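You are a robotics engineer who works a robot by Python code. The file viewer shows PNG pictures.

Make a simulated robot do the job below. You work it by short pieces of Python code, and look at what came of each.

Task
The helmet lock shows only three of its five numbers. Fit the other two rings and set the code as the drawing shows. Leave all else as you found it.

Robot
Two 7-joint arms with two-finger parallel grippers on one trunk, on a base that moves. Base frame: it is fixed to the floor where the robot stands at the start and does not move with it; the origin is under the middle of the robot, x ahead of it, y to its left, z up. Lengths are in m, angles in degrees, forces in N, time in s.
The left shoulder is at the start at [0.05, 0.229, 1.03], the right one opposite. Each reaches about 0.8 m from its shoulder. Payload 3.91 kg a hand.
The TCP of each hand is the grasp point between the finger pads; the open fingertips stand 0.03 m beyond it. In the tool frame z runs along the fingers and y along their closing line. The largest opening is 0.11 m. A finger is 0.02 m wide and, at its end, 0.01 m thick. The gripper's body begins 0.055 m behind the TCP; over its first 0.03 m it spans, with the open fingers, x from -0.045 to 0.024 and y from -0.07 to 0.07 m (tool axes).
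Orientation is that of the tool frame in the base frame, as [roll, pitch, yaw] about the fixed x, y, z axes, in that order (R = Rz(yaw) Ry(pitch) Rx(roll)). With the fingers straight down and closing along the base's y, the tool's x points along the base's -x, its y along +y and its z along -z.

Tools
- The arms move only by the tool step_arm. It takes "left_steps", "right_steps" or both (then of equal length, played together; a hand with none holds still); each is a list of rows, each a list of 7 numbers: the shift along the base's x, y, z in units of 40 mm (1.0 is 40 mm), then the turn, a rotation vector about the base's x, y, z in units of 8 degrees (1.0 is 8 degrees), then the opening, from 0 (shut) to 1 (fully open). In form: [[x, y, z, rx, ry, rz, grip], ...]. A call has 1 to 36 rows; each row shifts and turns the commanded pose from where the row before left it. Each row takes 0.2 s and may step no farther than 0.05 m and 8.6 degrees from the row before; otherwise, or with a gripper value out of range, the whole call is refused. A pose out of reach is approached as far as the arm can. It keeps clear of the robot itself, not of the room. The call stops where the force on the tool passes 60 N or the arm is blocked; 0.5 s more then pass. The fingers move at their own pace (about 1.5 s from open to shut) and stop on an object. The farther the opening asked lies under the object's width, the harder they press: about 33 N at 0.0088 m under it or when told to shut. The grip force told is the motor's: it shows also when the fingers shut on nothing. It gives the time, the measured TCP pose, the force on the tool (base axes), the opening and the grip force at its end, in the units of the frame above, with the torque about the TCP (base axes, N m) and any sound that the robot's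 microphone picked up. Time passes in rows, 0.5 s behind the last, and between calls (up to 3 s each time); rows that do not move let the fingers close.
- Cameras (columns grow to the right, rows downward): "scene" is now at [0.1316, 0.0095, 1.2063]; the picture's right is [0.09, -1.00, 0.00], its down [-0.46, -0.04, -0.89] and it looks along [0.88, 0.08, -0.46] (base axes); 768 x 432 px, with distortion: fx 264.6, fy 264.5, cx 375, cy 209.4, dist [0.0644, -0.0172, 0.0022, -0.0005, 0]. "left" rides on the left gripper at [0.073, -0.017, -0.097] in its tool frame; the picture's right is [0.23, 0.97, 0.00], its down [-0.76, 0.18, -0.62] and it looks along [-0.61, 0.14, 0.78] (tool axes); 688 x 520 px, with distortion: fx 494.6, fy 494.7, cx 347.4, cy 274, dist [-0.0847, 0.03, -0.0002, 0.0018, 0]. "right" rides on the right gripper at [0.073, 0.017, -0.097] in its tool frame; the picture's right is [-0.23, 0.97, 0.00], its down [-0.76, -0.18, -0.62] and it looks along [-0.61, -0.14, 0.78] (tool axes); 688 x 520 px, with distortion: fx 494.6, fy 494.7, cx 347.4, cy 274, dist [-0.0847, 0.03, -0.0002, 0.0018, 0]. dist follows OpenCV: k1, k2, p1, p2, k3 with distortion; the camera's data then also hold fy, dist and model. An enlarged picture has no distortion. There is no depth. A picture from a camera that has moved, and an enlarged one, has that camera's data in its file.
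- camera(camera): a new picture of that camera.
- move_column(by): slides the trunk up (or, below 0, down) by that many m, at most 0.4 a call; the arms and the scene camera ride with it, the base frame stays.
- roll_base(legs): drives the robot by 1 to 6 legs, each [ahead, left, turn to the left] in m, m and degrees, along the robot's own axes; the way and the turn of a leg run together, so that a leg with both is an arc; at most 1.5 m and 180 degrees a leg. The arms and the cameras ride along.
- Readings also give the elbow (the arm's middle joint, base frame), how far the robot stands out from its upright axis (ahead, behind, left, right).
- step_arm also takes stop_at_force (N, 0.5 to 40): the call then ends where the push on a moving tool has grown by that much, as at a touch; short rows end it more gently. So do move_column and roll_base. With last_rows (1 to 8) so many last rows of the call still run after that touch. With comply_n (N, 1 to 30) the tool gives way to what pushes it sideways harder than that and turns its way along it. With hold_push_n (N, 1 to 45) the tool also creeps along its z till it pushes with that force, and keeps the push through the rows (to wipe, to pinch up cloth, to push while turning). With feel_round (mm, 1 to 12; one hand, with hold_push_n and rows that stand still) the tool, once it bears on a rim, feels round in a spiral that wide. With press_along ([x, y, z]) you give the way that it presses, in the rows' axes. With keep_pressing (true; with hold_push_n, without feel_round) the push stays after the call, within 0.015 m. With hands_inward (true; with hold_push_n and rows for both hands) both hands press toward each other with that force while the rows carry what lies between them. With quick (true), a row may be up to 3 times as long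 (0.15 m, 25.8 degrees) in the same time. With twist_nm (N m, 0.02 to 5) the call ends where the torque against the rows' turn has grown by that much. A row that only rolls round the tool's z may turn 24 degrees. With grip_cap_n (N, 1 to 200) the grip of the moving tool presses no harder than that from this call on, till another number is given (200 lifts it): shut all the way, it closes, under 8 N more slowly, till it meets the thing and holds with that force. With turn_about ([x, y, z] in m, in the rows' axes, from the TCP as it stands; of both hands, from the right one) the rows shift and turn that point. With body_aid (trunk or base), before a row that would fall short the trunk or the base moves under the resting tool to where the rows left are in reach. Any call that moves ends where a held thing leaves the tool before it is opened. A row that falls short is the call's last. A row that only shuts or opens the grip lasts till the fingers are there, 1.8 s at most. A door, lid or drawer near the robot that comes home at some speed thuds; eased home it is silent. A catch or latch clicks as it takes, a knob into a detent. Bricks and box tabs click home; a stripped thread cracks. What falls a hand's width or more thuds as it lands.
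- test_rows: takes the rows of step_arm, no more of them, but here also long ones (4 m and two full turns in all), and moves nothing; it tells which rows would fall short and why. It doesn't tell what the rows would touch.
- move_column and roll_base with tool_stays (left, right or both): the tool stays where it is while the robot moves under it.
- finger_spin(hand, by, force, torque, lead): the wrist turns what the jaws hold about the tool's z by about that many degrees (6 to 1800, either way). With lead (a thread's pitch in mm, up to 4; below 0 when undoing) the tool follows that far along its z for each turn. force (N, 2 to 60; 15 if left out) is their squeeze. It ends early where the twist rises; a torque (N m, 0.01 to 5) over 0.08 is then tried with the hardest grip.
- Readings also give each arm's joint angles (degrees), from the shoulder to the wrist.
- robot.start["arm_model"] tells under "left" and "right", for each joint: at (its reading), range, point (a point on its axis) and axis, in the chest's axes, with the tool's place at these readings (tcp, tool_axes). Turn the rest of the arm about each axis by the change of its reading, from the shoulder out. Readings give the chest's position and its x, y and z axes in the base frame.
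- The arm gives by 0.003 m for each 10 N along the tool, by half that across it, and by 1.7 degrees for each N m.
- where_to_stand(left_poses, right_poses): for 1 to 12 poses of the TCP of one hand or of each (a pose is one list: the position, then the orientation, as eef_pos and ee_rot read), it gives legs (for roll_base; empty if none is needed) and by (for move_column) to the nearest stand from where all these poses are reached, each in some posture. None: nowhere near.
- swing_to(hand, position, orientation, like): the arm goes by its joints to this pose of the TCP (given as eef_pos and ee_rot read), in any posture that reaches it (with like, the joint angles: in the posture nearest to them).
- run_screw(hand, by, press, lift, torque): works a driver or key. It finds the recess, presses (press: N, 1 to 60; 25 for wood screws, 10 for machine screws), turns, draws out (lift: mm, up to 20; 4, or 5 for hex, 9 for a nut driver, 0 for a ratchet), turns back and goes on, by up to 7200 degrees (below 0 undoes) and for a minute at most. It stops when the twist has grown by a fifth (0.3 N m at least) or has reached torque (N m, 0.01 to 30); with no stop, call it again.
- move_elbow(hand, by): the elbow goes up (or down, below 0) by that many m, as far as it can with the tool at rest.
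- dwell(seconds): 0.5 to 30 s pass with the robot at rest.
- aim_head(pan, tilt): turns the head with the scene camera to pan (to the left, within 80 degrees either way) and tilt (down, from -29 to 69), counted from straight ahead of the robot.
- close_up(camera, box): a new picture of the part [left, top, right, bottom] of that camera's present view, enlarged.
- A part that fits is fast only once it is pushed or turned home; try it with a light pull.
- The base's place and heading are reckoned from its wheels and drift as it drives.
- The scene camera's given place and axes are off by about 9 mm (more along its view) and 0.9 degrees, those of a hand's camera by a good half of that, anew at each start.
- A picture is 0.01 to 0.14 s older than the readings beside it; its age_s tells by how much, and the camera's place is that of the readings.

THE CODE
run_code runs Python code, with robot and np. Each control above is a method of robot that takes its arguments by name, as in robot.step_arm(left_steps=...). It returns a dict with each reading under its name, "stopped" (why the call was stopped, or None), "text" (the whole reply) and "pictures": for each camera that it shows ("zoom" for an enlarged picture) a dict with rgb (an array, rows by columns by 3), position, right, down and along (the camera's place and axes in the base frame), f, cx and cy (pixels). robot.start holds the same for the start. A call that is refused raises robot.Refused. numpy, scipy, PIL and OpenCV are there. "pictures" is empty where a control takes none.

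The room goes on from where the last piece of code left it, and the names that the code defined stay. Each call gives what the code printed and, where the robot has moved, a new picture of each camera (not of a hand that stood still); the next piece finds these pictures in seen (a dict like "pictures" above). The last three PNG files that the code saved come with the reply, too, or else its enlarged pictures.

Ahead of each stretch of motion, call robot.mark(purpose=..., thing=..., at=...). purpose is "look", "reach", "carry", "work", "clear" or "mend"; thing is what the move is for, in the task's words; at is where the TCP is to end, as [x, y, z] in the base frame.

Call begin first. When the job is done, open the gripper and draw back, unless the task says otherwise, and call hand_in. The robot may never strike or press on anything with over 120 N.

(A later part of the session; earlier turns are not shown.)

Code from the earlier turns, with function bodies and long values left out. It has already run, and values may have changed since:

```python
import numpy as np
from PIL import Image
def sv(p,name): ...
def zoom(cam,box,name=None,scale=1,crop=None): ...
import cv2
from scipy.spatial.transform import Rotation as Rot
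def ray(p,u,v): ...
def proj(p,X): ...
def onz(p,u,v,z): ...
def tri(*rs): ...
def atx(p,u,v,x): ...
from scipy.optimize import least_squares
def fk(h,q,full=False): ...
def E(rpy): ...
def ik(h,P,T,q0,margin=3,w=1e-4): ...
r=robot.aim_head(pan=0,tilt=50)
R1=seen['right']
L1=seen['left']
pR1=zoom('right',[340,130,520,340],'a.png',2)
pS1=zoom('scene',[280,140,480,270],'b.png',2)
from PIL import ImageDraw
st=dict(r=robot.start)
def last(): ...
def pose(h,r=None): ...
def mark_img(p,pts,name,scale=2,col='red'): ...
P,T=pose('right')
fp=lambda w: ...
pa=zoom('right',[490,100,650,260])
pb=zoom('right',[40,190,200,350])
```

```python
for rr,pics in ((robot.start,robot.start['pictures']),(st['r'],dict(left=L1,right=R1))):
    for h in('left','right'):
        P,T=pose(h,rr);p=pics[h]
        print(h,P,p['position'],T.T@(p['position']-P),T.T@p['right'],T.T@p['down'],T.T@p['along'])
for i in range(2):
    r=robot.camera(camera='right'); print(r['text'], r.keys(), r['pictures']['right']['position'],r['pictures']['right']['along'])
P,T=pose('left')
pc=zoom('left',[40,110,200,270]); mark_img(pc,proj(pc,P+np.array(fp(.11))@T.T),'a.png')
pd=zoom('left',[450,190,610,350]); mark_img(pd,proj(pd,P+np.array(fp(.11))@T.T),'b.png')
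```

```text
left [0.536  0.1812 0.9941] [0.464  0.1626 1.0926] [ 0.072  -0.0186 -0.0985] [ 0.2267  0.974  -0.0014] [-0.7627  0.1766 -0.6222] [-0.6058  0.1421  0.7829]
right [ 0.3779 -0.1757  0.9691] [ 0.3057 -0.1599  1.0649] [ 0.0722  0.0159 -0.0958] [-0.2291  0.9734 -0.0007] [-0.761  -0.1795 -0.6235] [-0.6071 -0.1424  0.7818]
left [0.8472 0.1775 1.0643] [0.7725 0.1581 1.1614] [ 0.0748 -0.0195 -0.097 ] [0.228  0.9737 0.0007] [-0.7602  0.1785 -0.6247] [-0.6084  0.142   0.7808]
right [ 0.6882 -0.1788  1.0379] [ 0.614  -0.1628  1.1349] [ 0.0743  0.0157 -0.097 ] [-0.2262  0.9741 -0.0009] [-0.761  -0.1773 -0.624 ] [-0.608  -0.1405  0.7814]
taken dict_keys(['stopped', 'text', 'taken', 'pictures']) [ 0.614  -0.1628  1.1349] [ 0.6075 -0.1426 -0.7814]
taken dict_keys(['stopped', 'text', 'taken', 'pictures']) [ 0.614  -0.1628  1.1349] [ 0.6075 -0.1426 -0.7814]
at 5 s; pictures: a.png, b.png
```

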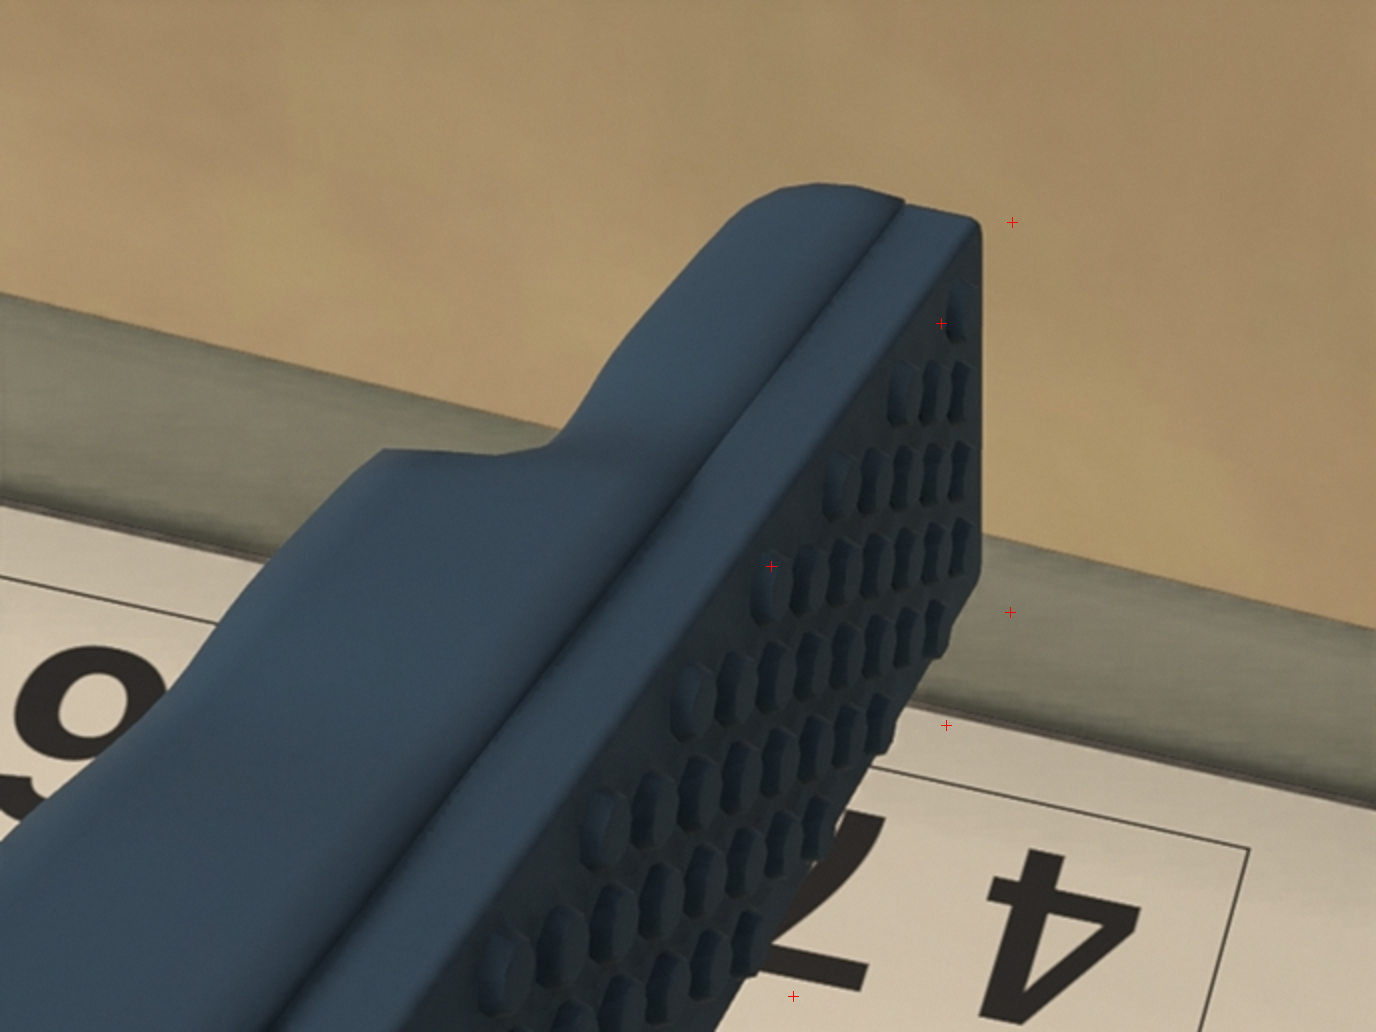

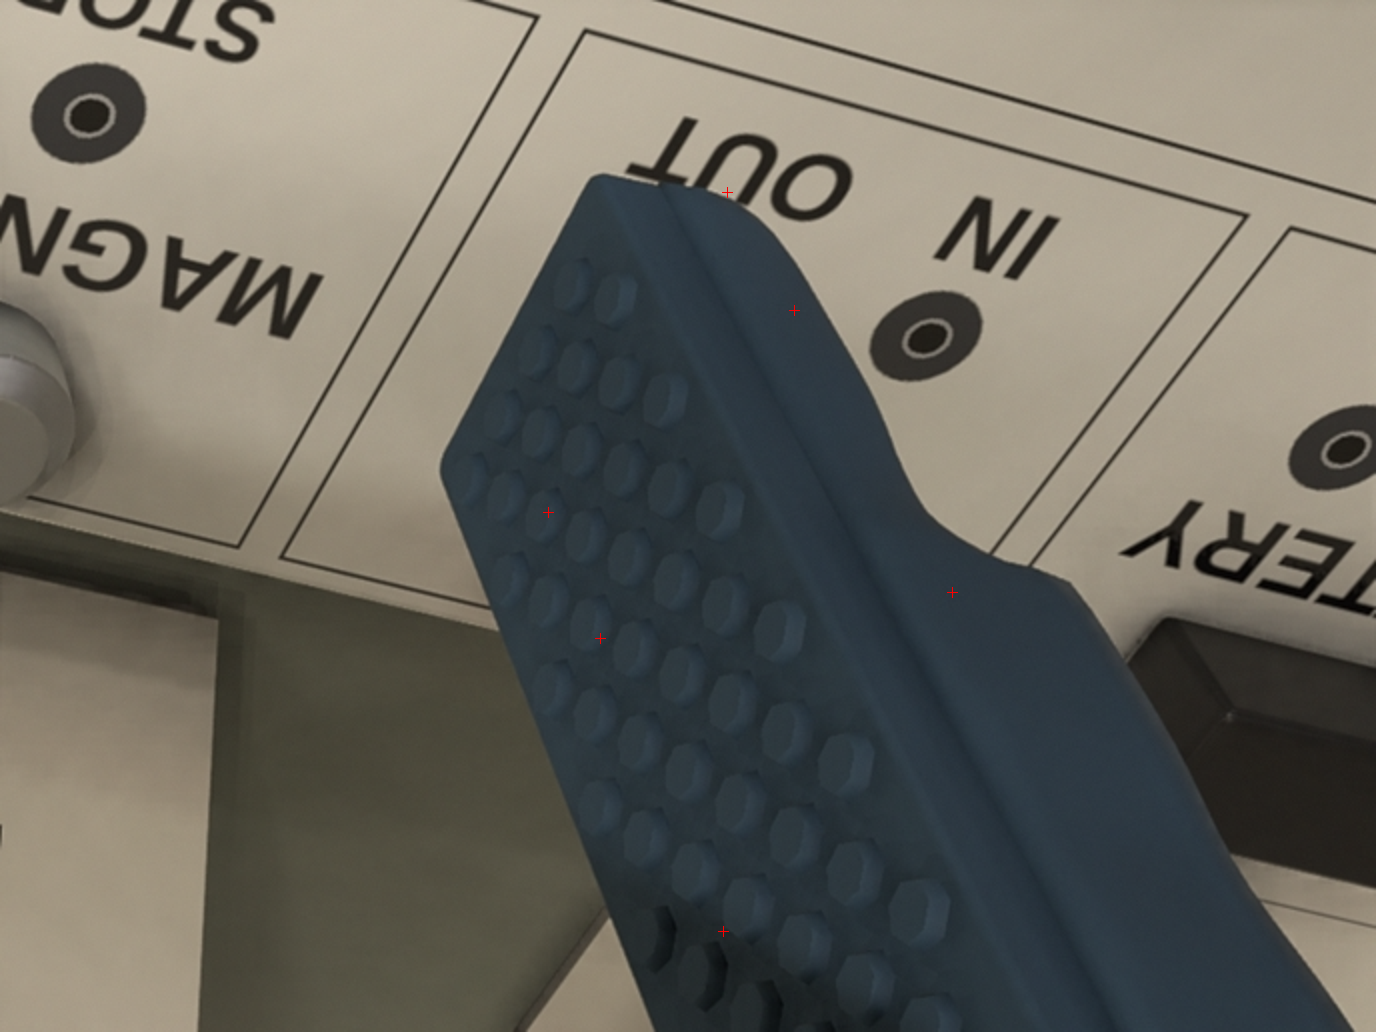

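```python
import pickle
VIEWS={}
def grab(cam,name,boxes=None,n=3):
    """store a view: enlarged tiles of a resting camera"""
    W,H=(768,432) if cam=='scene' else (688,520)
    if boxes is None:
        boxes=[]
        tw,th=W/n*1.08,H/n*1.08
        for j in range(n):
            for i in range(n):
                x0=i*(W-tw)/(n-1);y0=j*(H-th)/(n-1)
                boxes.append([x0,y0,x0+tw,y0+th])
    tiles=[zoom(cam,b) for b in boxes]
    v=dict(cam=cam,tiles=tiles,name=name,pos=np.array(tiles[0]['position'],float),Rc=np.array([tiles[0]['right'],tiles[0]['down'],tiles[0]['along']],float).T)
    v['Rc']=Rot.from_matrix(v['Rc']).as_matrix()
    if cam!='scene':
        v['P'],v['T']=pose(cam); v['open']=st['r'][cam+'_opening']
    VIEWS[name]=v; return v
def mosaic(v,f=1400,lim=None):
    lim=lim or (-.76,-.6,.76,.35)
    x0,y0,x1,y1=lim; W=int((x1-x0)*f);H=int((y1-y0)*f)
    out=np.zeros((H,W,3),np.uint8)
    for t in sorted(v['tiles'],key=lambda t:t['f']):
        s=f/t['f']; M=np.array([[s,0,-t['cx']*s-x0*f],[0,s,-t['cy']*s-y0*f]])
        im=cv2.warpAffine(np.asarray(t['rgb']).astype(np.uint8),M,(W,H),flags=cv2.INTER_CUBIC,borderMode=cv2.BORDER_REPLICATE)
        m=cv2.warpAffine(np.ones(t['rgb'].shape[:2],np.uint8),M,(W,H),flags=cv2.INTER_NEAREST)
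        out[m>0]=im[m>0]
    return dict(rgb=out,f=f,cx=-x0*f,cy=-y0*f,position=v['pos'],right=v['Rc'][:,0],down=v['Rc'][:,1],along=v['Rc'][:,2])
vR1=grab('right','R1'); vL1=grab('left','L1')
vS1=grab('scene','S1',boxes=[[280,140,390,205],[375,140,485,205],[280,190,390,255],[375,190,485,255],[330,200,440,268]])
vR1['tiles']+= [pa,pb,pR1]; vL1['tiles']+=[pc,pd]
m=mosaic(vR1,1000); sv(m,'a.png')
m=mosaic(vL1,1000); sv(m,'b.png')
print([t['f'] for t in vR1['tiles']])
for n,(u,v,z) in dict(pin=(743,437,.926),sFL=(617,639,.799),sFR=(882,651,.799),sNL=(600,778,.799),sNR=(881,792,.799),mNL=(183,482,.798),mNR=(1346,527,.798),mFL=(319,73,.798),mFR=(1257,101,.798)).items(): print(n,onz(pS1,u/2,v/2,z))
print(tri(ray(pS1,1346/2,527/2),ray(pR1,280/2,93/2)))
```

```text
[1263.2, 1308.1, 1275.2, 1291.8, 1344.6, 1310.2, 1272.7, 1319.0, 1285.0, 1537.6, 1540.9, 1198.7]
pin [ 0.6956 -0.005   0.926 ]
sFL [0.7262 0.0319 0.799 ]
sFR [ 0.7217 -0.0468  0.799 ]
sNL [0.679  0.0348 0.799 ]
sNR [ 0.6744 -0.0439  0.799 ]
mNL [0.7879 0.1736 0.798 ]
mNR [ 0.7688 -0.1953  0.798 ]
mFL [0.9982 0.1612 0.798 ]
mFR [ 0.9799 -0.2077  0.798 ]
(array([ 0.7615, -0.1947,  0.8037]), [0.003293630889222667, 0.0032936308892227845])
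at 5 s; pictures: a.png, b.png
```

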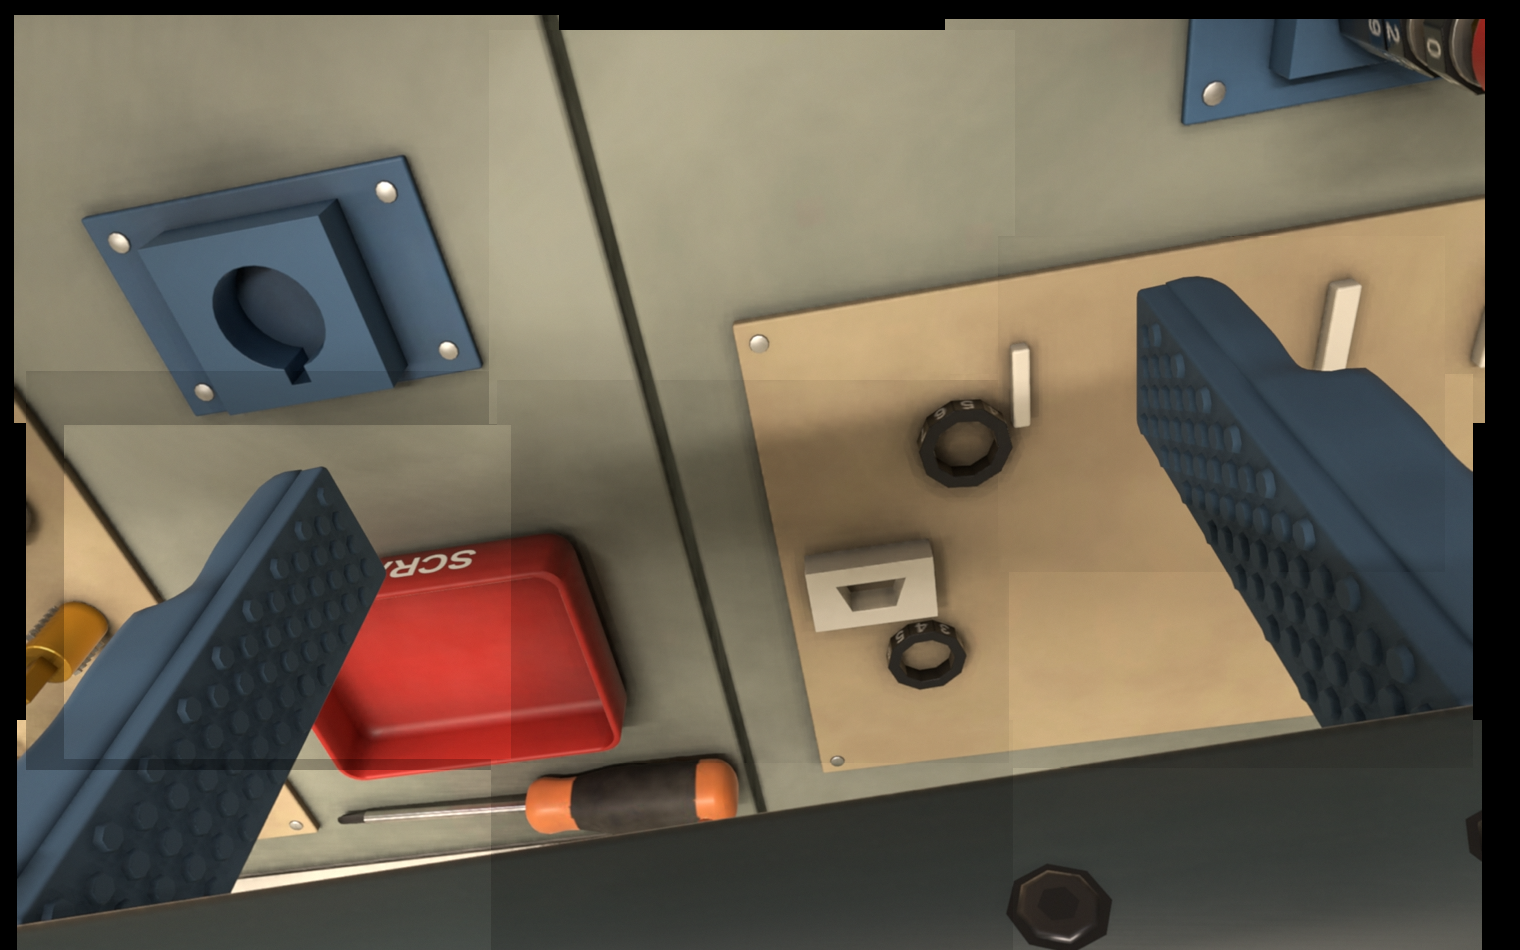

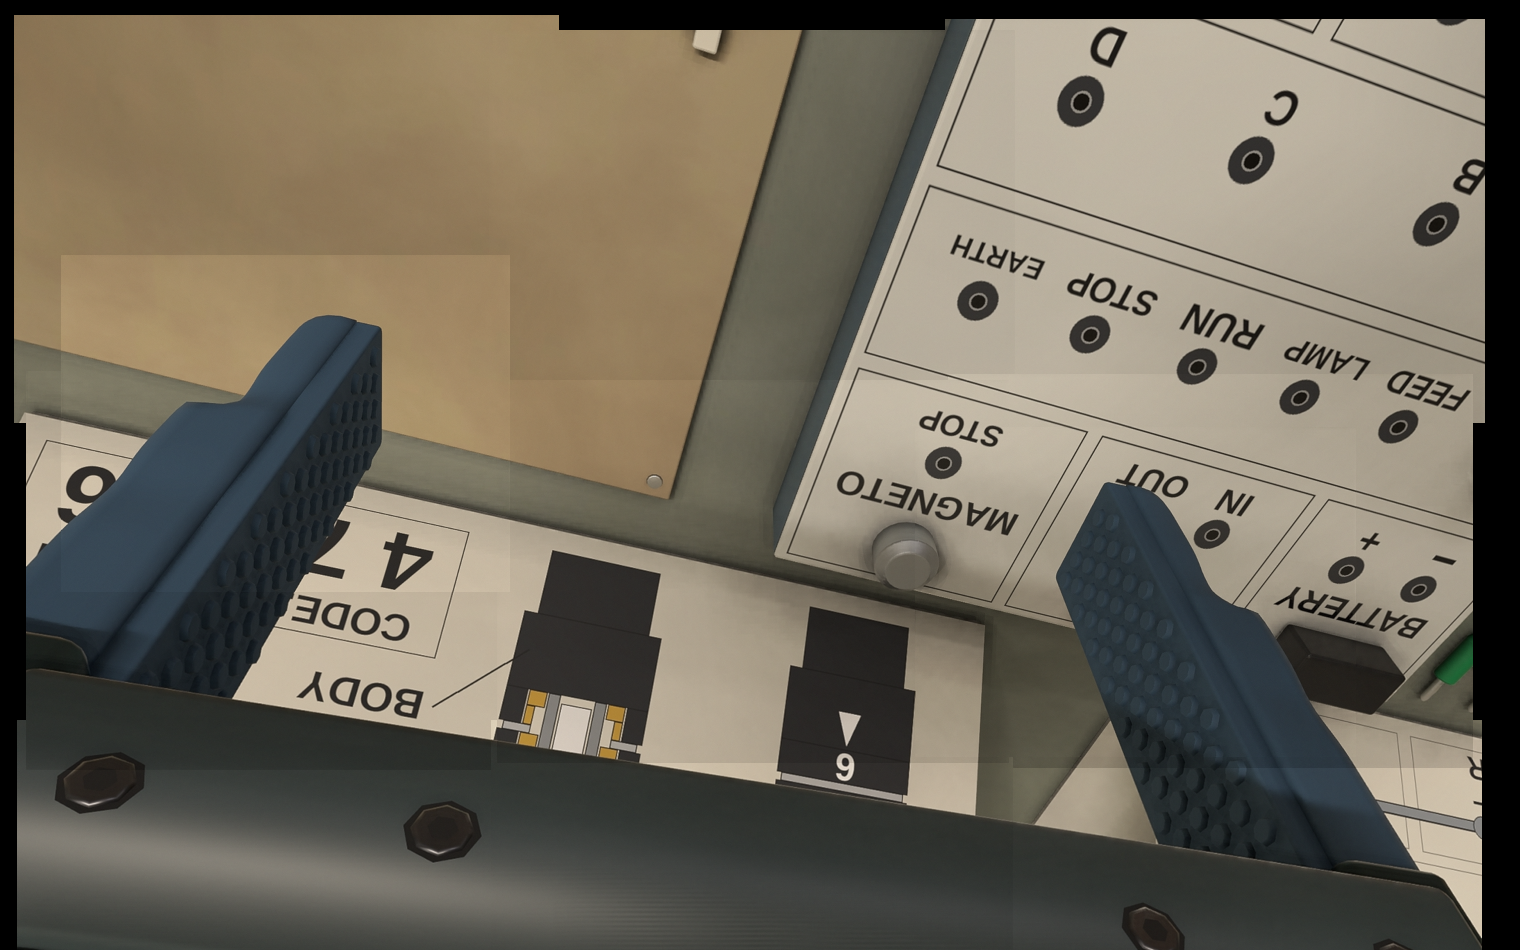

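```python
GR={'left':1.0,'right':1.0}
def mkrows(pts,rots=None,g0=1,g1=None,vmax=0.036,wmax=7.5,nmin=2,gfrac=(0,1),rfrac=(0,1),blend=0.02):
    """pts: list of displacements from the start (m), the last is the goal; rots: total rotation vector (deg). Eased, corners rounded."""
    pts=np.vstack([np.zeros(3),np.atleast_2d(pts)]); rots=np.zeros(3) if rots is None else np.array(rots,float)
    g1=g0 if g1 is None else g1
    cur=[pts[0]]
    for i in range(1,len(pts)-1):
        a,b,c=pts[i-1],pts[i],pts[i+1]
        la,lc=np.linalg.norm(b-a),np.linalg.norm(c-b)
        bl=blend[i-1] if isinstance(blend,(list,tuple)) else blend
        p0=b+(a-b)/la*min(bl,la*.5);p2=b+(c-b)/lc*min(bl,lc*.5)
        for t in np.linspace(0,1,12): cur.append((1-t)**2*p0+2*t*(1-t)*b+t*t*p2)
    cur.append(pts[-1]);cur=np.array(cur)
    s=np.r_[0,np.cumsum(np.linalg.norm(np.diff(cur,axis=0),axis=1))];L=s[-1]
    for n in range(nmin,37):
        t=np.linspace(0,1,n+1); e=0.25*t+0.75*(1-np.cos(np.pi*t))/2
        X=np.stack([np.interp(e*L,s,cur[:,k]) for k in range(3)],1) if L>0 else np.zeros((n+1,3))
        er=np.clip((e-rfrac[0])/(rfrac[1]-rfrac[0]),0,1)
        dX=np.diff(X,axis=0);dR=np.diff(er)[:,None]*rots
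        if np.linalg.norm(dX,axis=1).max()<=vmax and np.linalg.norm(dR,axis=1).max()<=wmax: break
    g=g0+(g1-g0)*np.clip((e[1:]-gfrac[0])/(gfrac[1]-gfrac[0]),0,1)
    return [[*map(float,dX[i]/0.04),*map(float,dR[i]/8),float(g[i])] for i in range(n)]
LOG=[]
def brief(r,h):
    print(h,'pos',np.array(r[h+'_eef_pos']),'rot',r[h+'_ee_rot'],'F',r[h+'_force'],'M',r[h+'_moment'],'open',r[h+'_opening'],'gf',r[h+'_gripper_force'],'stop',r['stopped'],'t',r['clock'],'chest z',r['chest position'][2])
    for l in r['text'].split('\n'):
        if not any(l.startswith(k) for k in('clock','left_','right_','trunk','robot x','stands','chest','head')): print('   >',l)
def run(h,rows,**kw):
    r=robot.step_arm(**{h+'_steps':rows},**kw); st['r']=r; GR[h]=rows[-1][6]
    LOG.append((h,np.array(rows)[:,:6].sum(0)*np.r_[[.04]*3,[8]*3],kw,{k:v for k,v in r.items() if k!='pictures'}))
    brief(r,h); return r
def go(h,pts,rots=None,w=None,kw=None,**k):
    return run(h,mkrows(pts,rots,GR[h],None if w is None else w/0.11,**k),**(kw or {}))
P,T=pose('left'); tgt=np.array([0.693,-0.005,0.985])
rows=mkrows([tgt-P],[0,0,-3],1,0.045/0.11)
print(len(rows)); print(robot.test_rows(left_steps=rows)['text'])
robot.mark(purpose='reach',thing='locking pin',at=list(tgt))
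r=run('left',rows); print(r['text'])
```

```text
10
every row is in reach
left pos [ 0.6933 -0.006   0.9826] rot [179.8, -0.3, 176.8] F [0.0, 0.1, -0.2] M [-0.03, 0.0, 0.01] open 0.0448 gf 0.0 stop None t 7.0 chest z 1.1011
   > left joints allow a turn about the tool's z of: [250.0, -90.0]
clock: 7.0
left_eef_pos: [0.6933, -0.006, 0.9826]
left_ee_rot: [179.8, -0.3, 176.8]
left_force: [0.0, 0.1, -0.2]
left_moment: [-0.03, 0.0, 0.01]
left_opening: 0.0448
left_gripper_force: 0.0
left_joint angles: [95.8, 15.6, -83.1, 102.4, 97.6, -97.2, 84.6]
left_elbow: [0.6628, 0.2887, 1.1313]
right_eef_pos: [0.6882, -0.1788, 1.0379]
right_ee_rot: [180.0, 0.0, 179.8]
right_force: [-0.9, 0.2, 0.8]
right_moment: [-0.01, -0.03, 0.02]
right_opening: 0.11
right_gripper_force: 0.1
right_joint angles: [87.0, 43.6, -60.8, 116.3, -79.4, 115.2, -105.6]
right_elbow: [0.5958, -0.4365, 1.0989]
left joints allow a turn about the tool's z of: [250.0, -90.0]
trunk travel left (down, up): [-0.319, 0.184]
robot x, y, heading: [0.3121, -0.0031, 0.1]
stands out: [0.43, 0.295, 0.346, 0.5]
chest position: [0.3101, -0.002, 1.1011]
chest axes: [[1.0, -0.0025, 0.0], [0.0025, 1.0, 0.0001], [0.0, -0.0001, 1.0]]
head pan, tilt: [0.0, 50.0]
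at 7 s; pictures: scene, left
```

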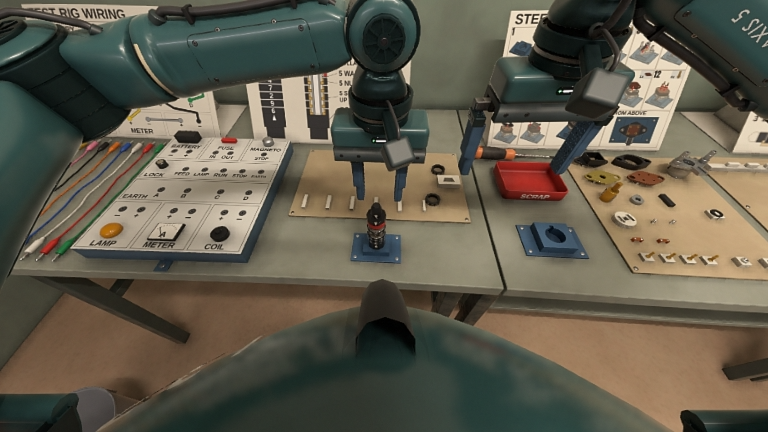

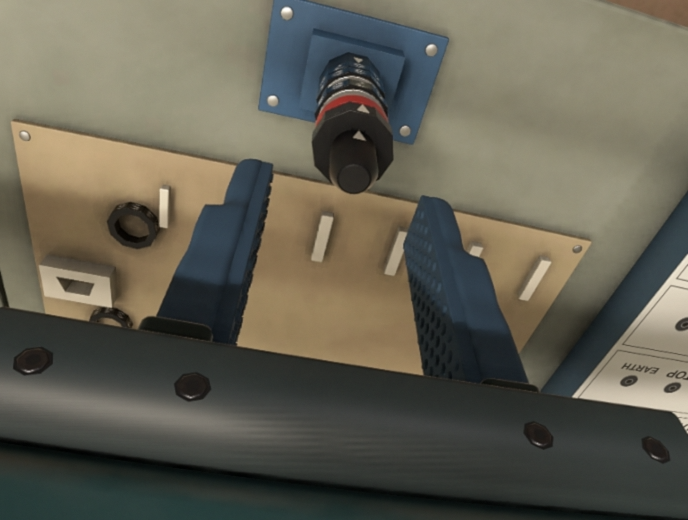

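```python
vL2=grab('left','L2')
t1=zoom('left',[250,0,460,158],'a.png',2); t2=zoom('left',[225,110,460,290],'b.png',2); vL2['tiles']+=[t1,t2]
mL2=mosaic(vL2,1000); sv(mL2,'c.png')
vS2=grab('scene','S2',boxes=[[280,140,390,205],[375,140,485,205],[280,190,390,255],[375,190,485,255],[330,200,440,268],[330,150,440,215]])
pickle.dump(VIEWS,open('views.pkl','wb'))
```

```text
at 7 s; pictures: a.png, b.png, c.png
```

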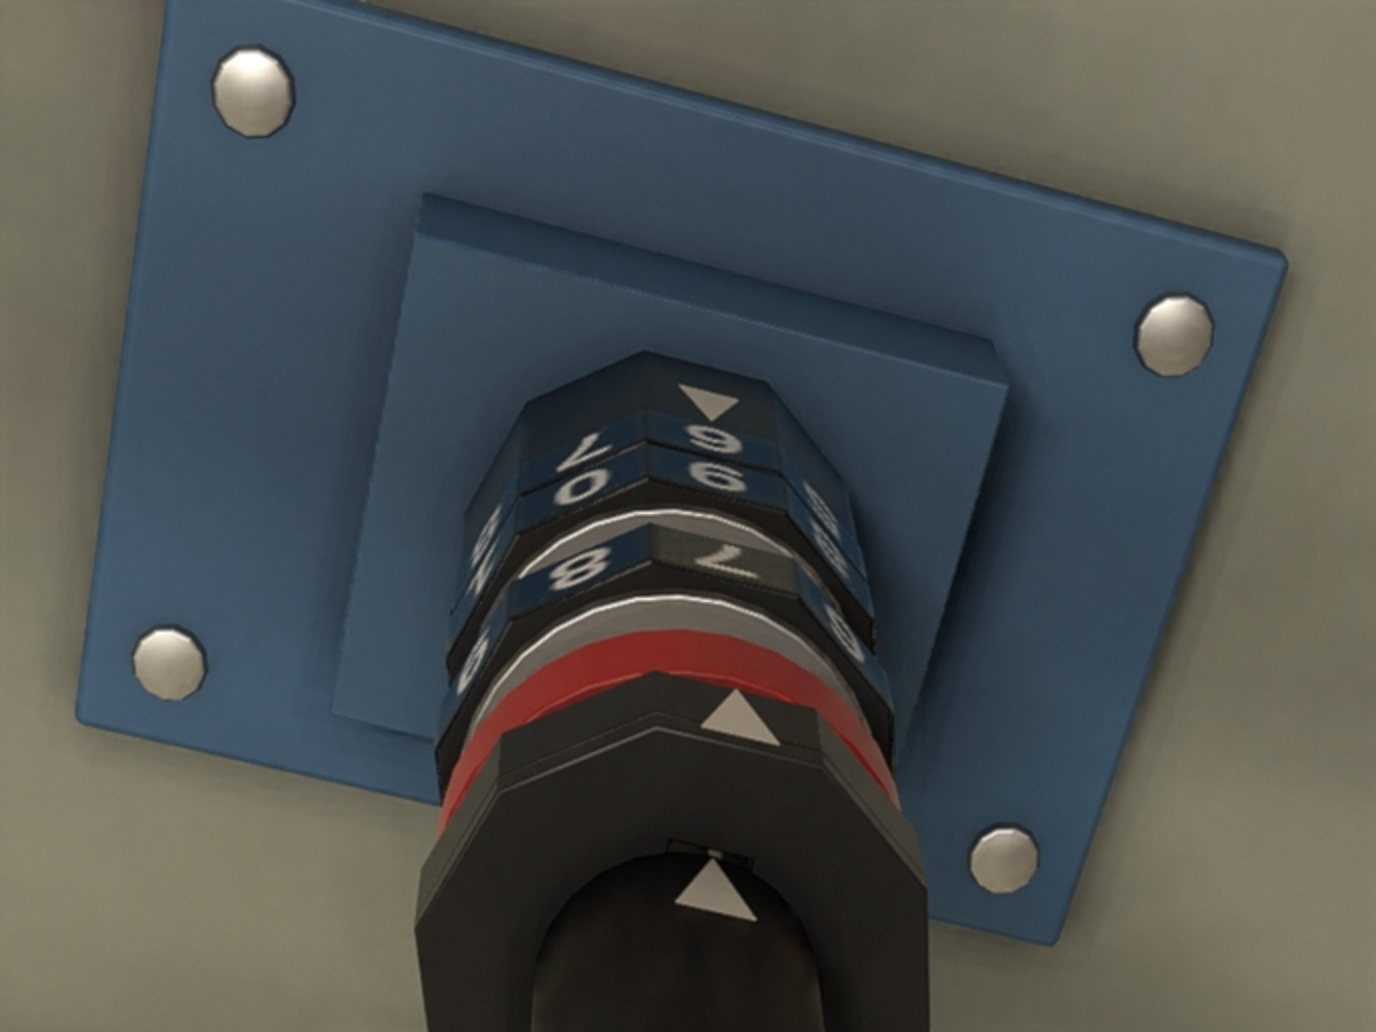

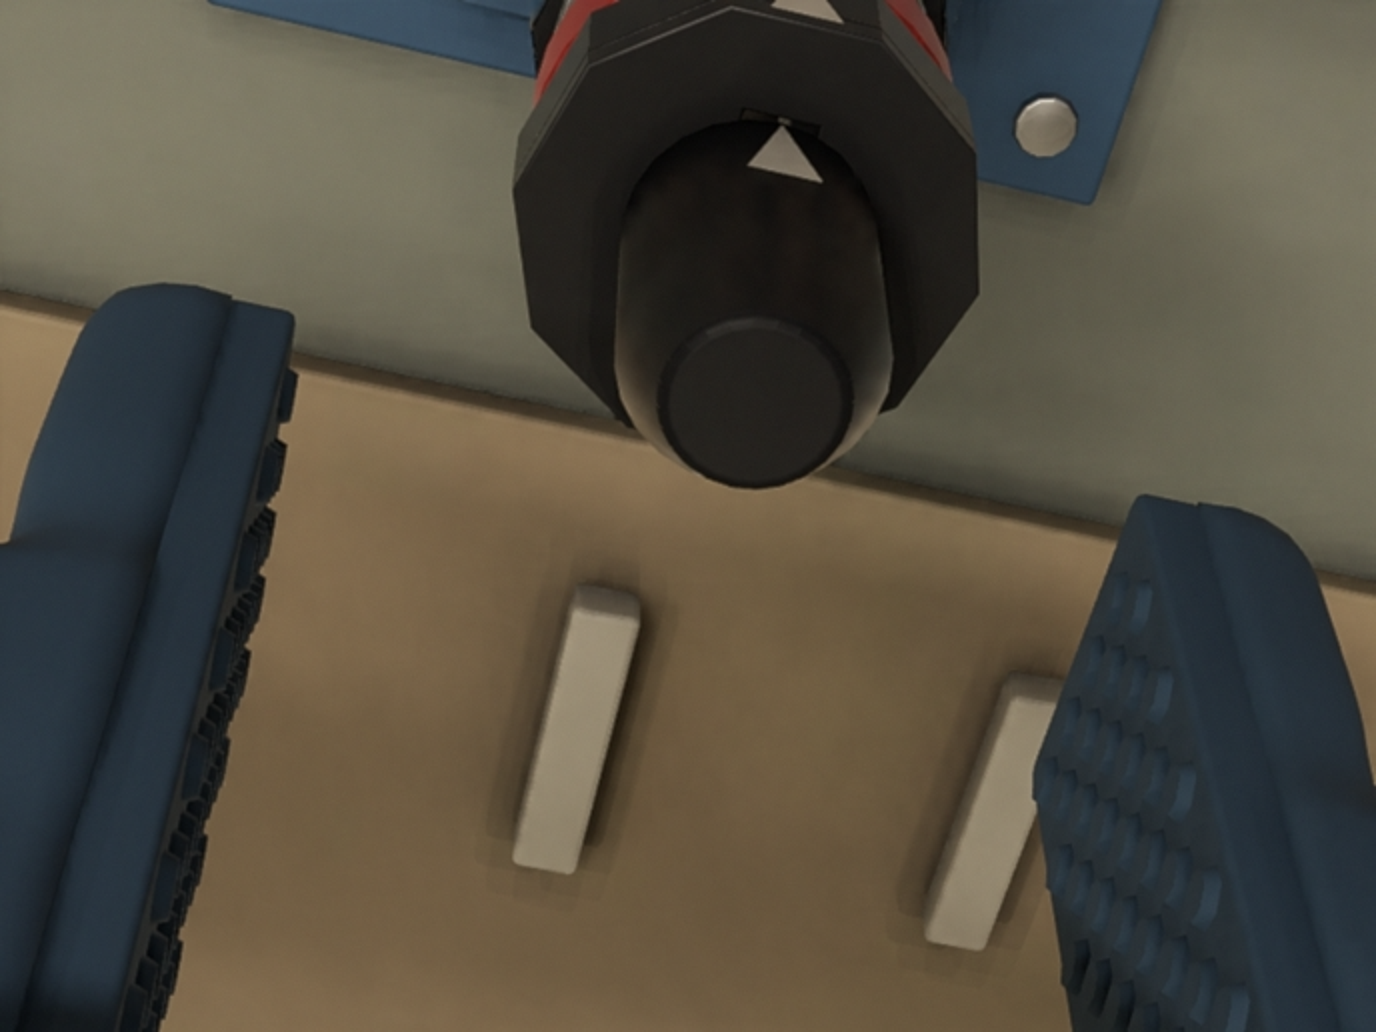

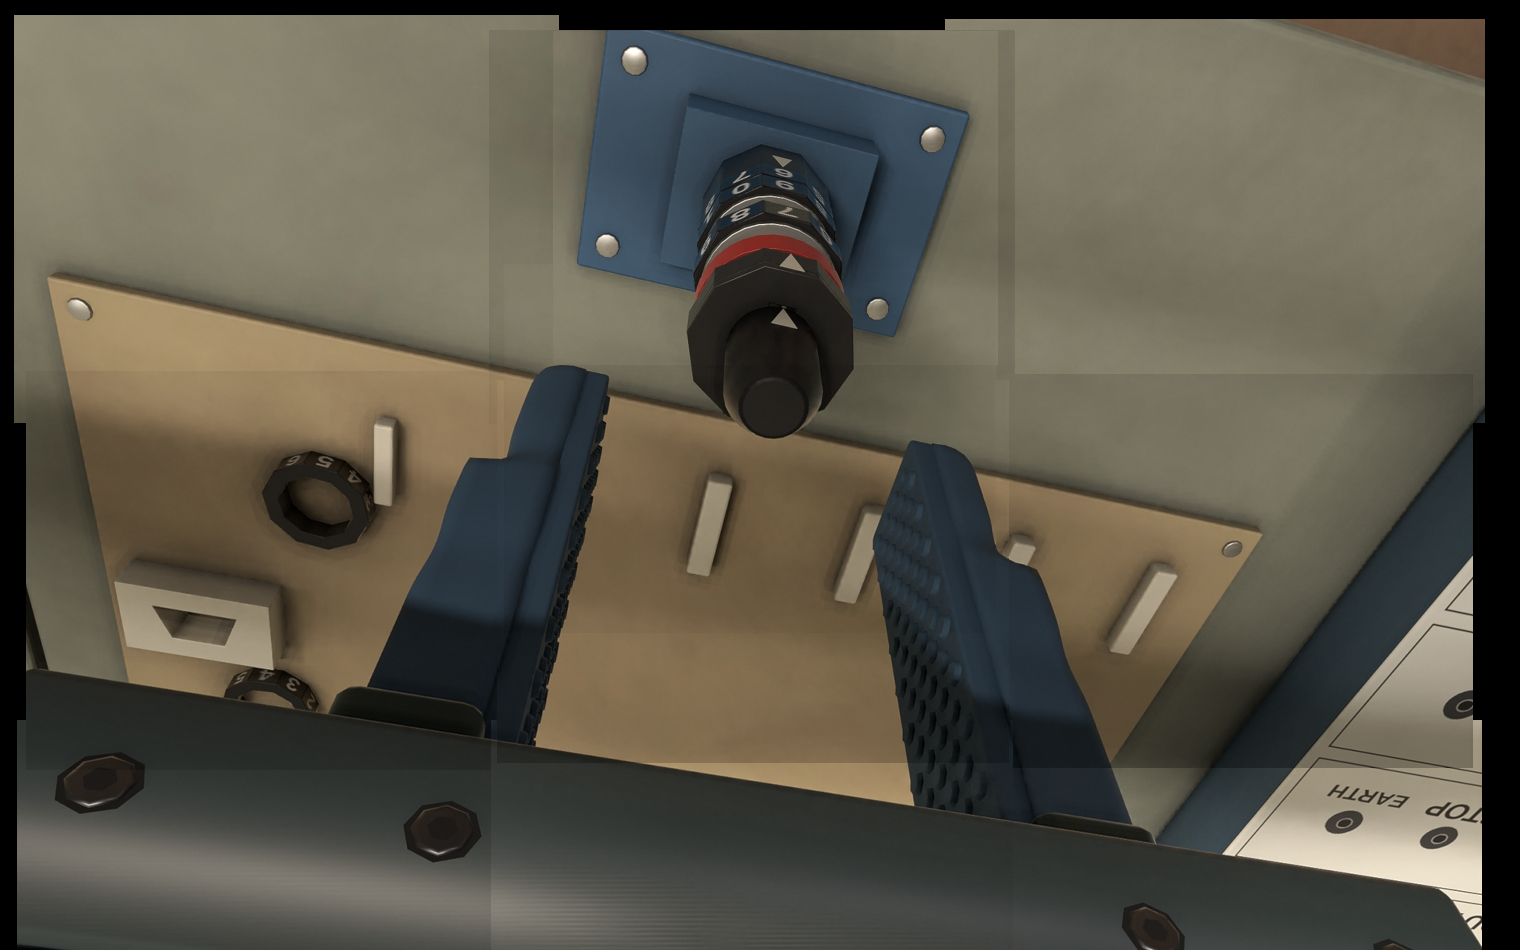

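```python
from scipy.ndimage import map_coordinates,gaussian_filter1d
def nc(t,u,v,s=1): return np.array([((u+.5)/s-.5-t['cx'])/t['f'],((v+.5)/s-.5-t['cy'])/t['f']])
def best_tile(v,xy,rad):
    best=None
    for t in v['tiles']:
        u=xy[0]*t['f']+t['cx'];w=xy[1]*t['f']+t['cy'];m=rad*t['f']+2;H,W=t['rgb'].shape[:2]
        if m<u<W-1-m and m<w<H-1-m and (best is None or t['f']>best['f']): best=t
    return best
def samp(t,XY):
    if 'fl' not in t: t['fl']=np.asarray(t['rgb']).astype(np.float32)
    u=XY[...,0]*t['f']+t['cx'];w=XY[...,1]*t['f']+t['cy']
    return np.stack([map_coordinates(t['fl'][...,c],[w,u],order=1,mode='nearest') for c in range(3)],-1)
def screw(v,xy,rad):
    """centre of a screw head near xy (normalised), rad its rough radius"""
    xy=np.array(xy,float)
    for it in range(3):
        t=best_tile(v,xy,rad*1.7)
        if t is None: return None
        an=np.linspace(0,2*np.pi,48,endpoint=False);rr=np.linspace(0.3,1.7,71)*rad
        D=np.stack([np.cos(an),np.sin(an)],1)
        c=samp(t,xy+D[:,None,:]*rr[None,:,None])
        ch=(c[...,0]-c[...,2]); bg=np.median(ch[:,-8:]); 
        s=gaussian_filter1d(ch*np.sign(bg),2.0,axis=1,order=1)
        k=np.clip(s[:,4:-4].argmax(1)+4,1,69);i=np.arange(48)
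        a,b,cc=s[i,k-1],s[i,k],s[i,k+1];dk=np.clip(0.5*(a-cc)/(a-2*b+cc-1e-9),-1,1)
        pts=(xy+D*(rr[k]+dk*(rr[1]-rr[0]))[:,None]-xy)/rad
        def f(q):
            d=pts-q[:2];rho=np.linalg.norm(d,axis=1);u=d/rho[:,None]
            return rho-1/np.sqrt(np.abs(q[2]*u[:,0]**2+2*q[3]*u[:,0]*u[:,1]+q[4]*u[:,1]**2))
        s_=least_squares(f,[0,0,1,0,1],loss='cauchy',f_scale=0.05);xy=xy+s_.x[:2]*rad
    return xy,float(np.median(np.abs(s_.fun))),float((s_.x[2]*s_.x[4]-s_.x[3]**2)**-.25*rad)
OBS=[] # (view, name, xy, sigma)
def addscrew(vn,name,xy,rad):
    s=screw(VIEWS[vn],xy,rad)
    if s is None: print('no tile',vn,name); OBS.append((vn,name,np.array(xy),1e-3));return
    print(vn,name,np.round((s[0]-xy)*1000,2),round(s[1],3),round(s[2]/rad,2)); OBS.append((vn,name,s[0],3e-4))
mm=dict(f=1000,cx=760,cy=600)
for n,u,v,rad in [('sNR',634,60,14),('sNL',932,139,13),('sFR',607,245,12),('sFL',877,309,11),('mNR',79,309,12),('mNL',1232,549,9)]: addscrew('L2',n,nc(mm,u,v),rad/1000)
addscrew('L1','mFL',nc(mm,654,481),.008)
for n,u,v,rad in [('sFR',1214,93,12),('mNR',758,343,10),('mFR',837,761,6.5)]: addscrew('R1',n,nc(mm,u,v),rad/1000)
for vn in('S1','S2'):
  for n,(u,v) in dict(sFL=(617,639),sFR=(882,651),sNL=(600,778),sNR=(881,792),mNL=(183,482),mNR=(1346,527),mFL=(319,73),mFR=(1257,101)).items(): addscrew(vn,n,nc(pS1,u,v,2),(10 if n[0]=='s' else 9 if n[1]=='N' else 7.5)/2/pS1['f'])
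print(vS1['pos'],vS2['pos'])
# corners by hand
for vn,t,s,d in [('L2',mm,1,dict(hNL=(270,607),hNR=(115,581),hFL=(274,669),hFR=(127,647),pNR=(153,605),pNL=(236,619),pFR=(172,637),pFL=(227,645))),
  ('R1',pR1,2,dict(hNL=(696,604),hNR=(390,648),hFL=(708,745),hFR=(416,784),pNR=(465,678),pNL=(632,654),pFR=(504,736),pFL=(608,721))),
  ('S1',pS1,2,dict(hNL=(1158,290),hNR=(1305,293),hFL=(1153,233),hFR=(1292,236),pNR=(1270,277),pNL=(1191,275),pFR=(1252,250),pFL=(1198,249),pin=(743,437),capA=(740,569),bodA=(741,700),kNL=(653,742),kNR=(829,751))),
  ('L2',t2,2,dict(pin=(755,402))),('L2',t1,2,dict(capA=(737,688),bodA=(714,422),kNL=(1008,386),kNR=(417,233)))]:
    for n,(u,v) in d.items(): OBS.append((vn,n,nc(t,u,v,s),1e-3))
FOBS=[('right',.11,+1,+1,nc(pa,432,168,2)),('right',.11,-1,+1,nc(pa,429,572,2)),('right',.11,+1,-1,nc(pb,802,128,2)),('right',.11,-1,-1,nc(pb,992,458,2)),
 ('left',.11,+1,-1,nc(pc,981,219,2)),('left',.11,-1,-1,nc(pc,982,577,2)),('left',.11,+1,+1,nc(pd,596,173,2)),('left',.11,-1,+1,nc(pd,440,468,2)),
 ('left',.045,+1,-1,nc(t2,296,313,2)),('left',.045,+1,+1,nc(t2,1138,493,2)),('left',.045,-1,+1,nc(t2,1035,770,2))]
```

```text
L2 sNR [-0.21  0.2 ] 0.01 0.97
L2 sNL [0.41 0.21] 0.007 0.97
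L2 sFR [-0.3   0.32] 0.009 0.96
L2 sFL [ 0.1 -0.2] 0.007 0.98
L2 mNR [ 0.27 -0.08] 0.011 0.99
L2 mNL [-0.15 -0.34] 0.008 1.01
L1 mFL [ 0.09 -0.01] 0.012 0.95
R1 sFR [-0.45  0.11] 0.011 0.98
R1 mNR [0.7  0.41] 0.011 0.96
R1 mFR [ 0.06 -0.4 ] 0.013 0.93
S1 sFL [0.02 0.43] 0.012 0.98
S1 sFR [-0.04  0.22] 0.016 1.01
S1 sNL [0.32 0.92] 0.019 1.09
S1 sNR [0.17 0.27] 0.01 1.09
S1 mNL [0.43 0.26] 0.011 1.06
S1 mNR [0.57 0.7 ] 0.017 1.11
S1 mFL [ 0.01 -0.05] 0.011 0.96
S1 mFR [ 0.23 -0.24] 0.016 0.97
S2 sFL [-0.04  1.5 ] 0.015 0.98
S2 sFR [-0.39  1.04] 0.015 0.99
S2 sNL [0.26 1.95] 0.019 1.09
S2 sNR [-0.1   1.21] 0.015 1.1
S2 mNL [0.71 1.41] 0.014 1.06
S2 mNR [-0.09  1.74] 0.015 1.11
S2 mFL [0.18 1.07] 0.012 0.96
S2 mFR [-0.28  0.92] 0.021 0.96
[ 0.4249 -0.0025  1.238 ] [ 0.4249 -0.0026  1.2391]
at 7 s; pictures: none, as the robot has not moved
```

```python
from scipy.sparse import lil_matrix
def ortho(M): return Rot.from_matrix(M).as_matrix()
NOM={'left':(np.array([.073,-.017,-.097]),ortho(np.array([[0.2276,0.9738,0],[-0.7612,0.1779,-0.6236],[-0.6073,0.1419,0.7817]]).T)),
     'right':(np.array([.073,.017,-.097]),ortho(np.array([[-0.2276,0.9738,0],[-0.7612,-0.1779,-0.6236],[-0.6073,-0.1419,0.7817]]).T))}
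rv=lambda w:Rot.from_rotvec(w).as_matrix()
def Rz(a): a=np.radians(a);return np.array([[np.cos(a),-np.sin(a),0],[np.sin(a),np.cos(a),0],[0,0,1]])
PT0={}
CAL={}
def BA(verbose=True):
    vn=sorted({o[0] for o in OBS}); pn=sorted({o[1] for o in OBS if o[1] not in('sNR','sNL','sFR','sFL','mNR','mNL','mFR','mFL')})
    x0={'lock':np.array([.697,-.005,-3.,.024,.04,.8]),'mat':np.array([.88,-.017,-3,.105,.185,.8]),'fing':np.array([.0095,.0007,.03]),'left':np.zeros(6),'right':np.zeros(6),'scene':np.zeros(6),'pp':np.zeros(1)}
    for n in vn: x0['v'+n]=np.zeros(6)
    for n in pn:
        if n not in PT0:
            rs=[]
            for o in OBS:
                if o[1]==n:
                    v=VIEWS[o[0]];d=v['Rc']@np.r_[o[2],1];rs.append((v['pos'],d/np.linalg.norm(d)))
            PT0[n]=tri(*rs)[0] if len(rs)>1 else rs[0][0]+rs[0][1]*(0.805-rs[0][0][2])/rs[0][1][2]
        x0['p'+n]=PT0[n].copy()
    for k in x0:
        if k in CAL.get('x',{}): x0[k]=CAL['x'][k].copy()
    keys=list(x0);idx={};i=0
    for k in keys: idx[k]=slice(i,i+len(x0[k]));i+=len(x0[k])
    def un(x): return {k:x[idx[k]] for k in keys}
    def he(q,h):
        t,Rm=NOM[h];return t+Rm@q[h][:3],Rm@rv(q[h][3:])
    def pts(q):
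        o={n:q['p'+n] for n in pn}
        for pre,k in(('s','lock'),('m','mat')):
            X,Y,a,dx,dy,z=q[k]
            for n,sx,sy in(('NR',-1,-1),('NL',-1,1),('FR',1,-1),('FL',1,1)): o[pre+n]=np.array([X,Y,z])+Rz(a)@[sx*dx,sy*dy,0]
        return o
    def cams(q):
        o={};res=[]
        for n in vn:
            v=VIEWS[n];d=q['v'+n]
            if v['cam']=='scene':
                Rn=rv(d[3:])@v['Rc'];pn_=v['pos']+d[:3]
                o[n]=(pn_+Rn@q['scene'][:3],Rn@rv(q['scene'][3:]));res+=[d[:3]/.0007,d[3:]/.002]
            else:
                P=v['P']+d[:3];T=rv(d[3:])@v['T'];t,Rm=he(q,v['cam']);o[n]=(P+T@t,T@Rm,P,T)
                tn,Rn=NOM[v['cam']]
                res+=[d[:3]/.0008,d[3:]/.002,(P+T@tn-v['pos'])/.0008,Rot.from_matrix(T@Rn@v['Rc'].T).as_rotvec()/.002]
        return o,res
    def f(x):
        q=un(x);X=pts(q);C,res=cams(q)
        for vn_,n,xy,sg in OBS:
            c=C[vn_][1].T@(X[n]-C[vn_][0]);res.append((c[:2]/c[2]-xy)/sg)
        a,dl,zt=q['fing']
        for h,w,sx,sy,xy in FOBS:
            t,Rm=he(q,h);c=Rm.T@(np.array([sx*a,sy*(w/2+dl),zt])-t);res.append((c[:2]/c[2]-xy)/8e-4)
        res+=[(q['fing']-[.0095,.0005,.03])/[.001,.0007,.0005],q['pp']]
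        for h,s in(('left',1),('right',1),('scene',1.8)): res+=[q[h][:3]/(np.array([.003,.003,.005])*s),q[h][3:]/(.006*s)]
        for n in pn: res.append((q['p'+n]-PT0[n])/0.05)
        return np.concatenate(res)
    xs=np.concatenate([x0[k] for k in keys])
    s=least_squares(f,xs,x_scale='jac',loss='soft_l1',f_scale=2,max_nfev=30)
    q=un(s.x);CAL.update(x={k:np.array(v) for k,v in q.items()},X=pts(q),C=cams(q)[0],he={h:he(q,h) for h in('left','right')})
    if verbose:
        cov=np.sqrt(np.diag(np.linalg.pinv(s.jac.T@s.jac)));sd=un(cov)
        print('cost',s.cost,len(s.fun),len(xs))
        for k in keys:
            if k[0]!='v' or verbose>1: print(k,q[k],'+-',sd[k])
        X=CAL['X'];C=CAL['C']
        for vn_,n,xy,sg in OBS:
            c=C[vn_][1].T@(X[n]-C[vn_][0]);e=(c[:2]/c[2]-xy)/sg
            if np.abs(e).max()>2: print('big',vn_,n,e)
BA(2)
print(CAL['C']['L2'][2],Rot.from_matrix(CAL['C']['L2'][3]).as_euler('xyz',degrees=True))
```

```text
cost 148.2792981730305 251 103
lock [ 0.699  -0.0042 -3.3951  0.0238  0.0396  0.8   ] +- [0.001  0.0006 0.1041 0.0001 0.0002 0.0022]
mat [ 0.8816 -0.0155 -3.2959  0.1059  0.1848  0.8007] +- [0.0016 0.0007 0.0924 0.0005 0.0008 0.0022]
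fing [ 0.0092 -0.0014  0.0302] +- [0.0001 0.0005 0.0005]
left [ 0.0007 -0.0003 -0.0015  0.0009  0.001  -0.0008] +- [0.0004 0.0006 0.0017 0.0028 0.0023 0.0011]
right [0.0043 0.0002 0.0129 0.0012 0.0026 0.0019] +- [0.0005 0.0005 0.0012 0.0029 0.0033 0.0013]
scene [-0.0004 -0.     -0.0035  0.     -0.0005  0.0037] +- [0.001  0.0012 0.002  0.0022 0.0021 0.0019]
pp [0.] +- [1.]
vL1 [-0.0019 -0.0045 -0.0003 -0.0031  0.0006 -0.0013] +- [0.0007 0.001  0.0006 0.0019 0.0014 0.0015]
vL2 [ 0.0005 -0.0017 -0.0001 -0.0025 -0.0003  0.0022] +- [0.0005 0.0006 0.0005 0.0015 0.0013 0.0014]
vR1 [ 0.0003 -0.0014 -0.0007 -0.0017  0.0017 -0.0008] +- [0.0006 0.0006 0.0006 0.0016 0.0016 0.0013]
vS1 [-0.0001  0.0004  0.0002  0.0007  0.0001  0.0001] +- [0.0005 0.0006 0.0006 0.0015 0.0015 0.0014]
vS2 [-0.0001  0.0002  0.0002  0.0009  0.0003  0.0003] +- [0.0005 0.0006 0.0006 0.0015 0.0015 0.0014]
pbodA [ 0.683  -0.0028  0.8324] +- [0.0011 0.0007 0.0026]
pcapA [ 0.6827 -0.0026  0.8919] +- [0.0011 0.0007 0.0024]
phFL [ 0.8907 -0.15    0.8111] +- [0.0019 0.001  0.0025]
phFR [ 0.8891 -0.2001  0.8105] +- [0.0022 0.0013 0.0027]
phNL [ 0.8612 -0.148   0.811 ] +- [0.0017 0.0009 0.0024]
phNR [ 0.8586 -0.198   0.8112] +- [0.0017 0.0011 0.0025]
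pkNL [0.6805 0.0214 0.8152] +- [0.0011 0.0007 0.0027]
pkNR [ 0.6779 -0.0273  0.814 ] +- [0.0011 0.0006 0.0027]
ppFL [ 0.8829 -0.1656  0.8099] +- [0.0019 0.001  0.0025]
ppFR [ 0.8811 -0.1835  0.8111] +- [0.002  0.0012 0.0026]
ppNL [ 0.8679 -0.1597  0.812 ] +- [0.0018 0.001  0.0025]
ppNR [ 0.8675 -0.1875  0.8108] +- [0.0019 0.0012 0.0026]
ppin [ 0.7001 -0.0032  0.921 ] +- [0.0013 0.0007 0.0025]
big R1 mFR [ 2.0161 -4.8827]
big S1 mNR [2.0699 0.0881]
big S2 mNR [2.0809 0.1505]
big L2 hFR [ 2.0839 -0.6905]
[ 0.6938 -0.0077  0.9825] [179.9437  -0.2751 176.9236]
at 7 s; pictures: none, as the robot has not moved
```

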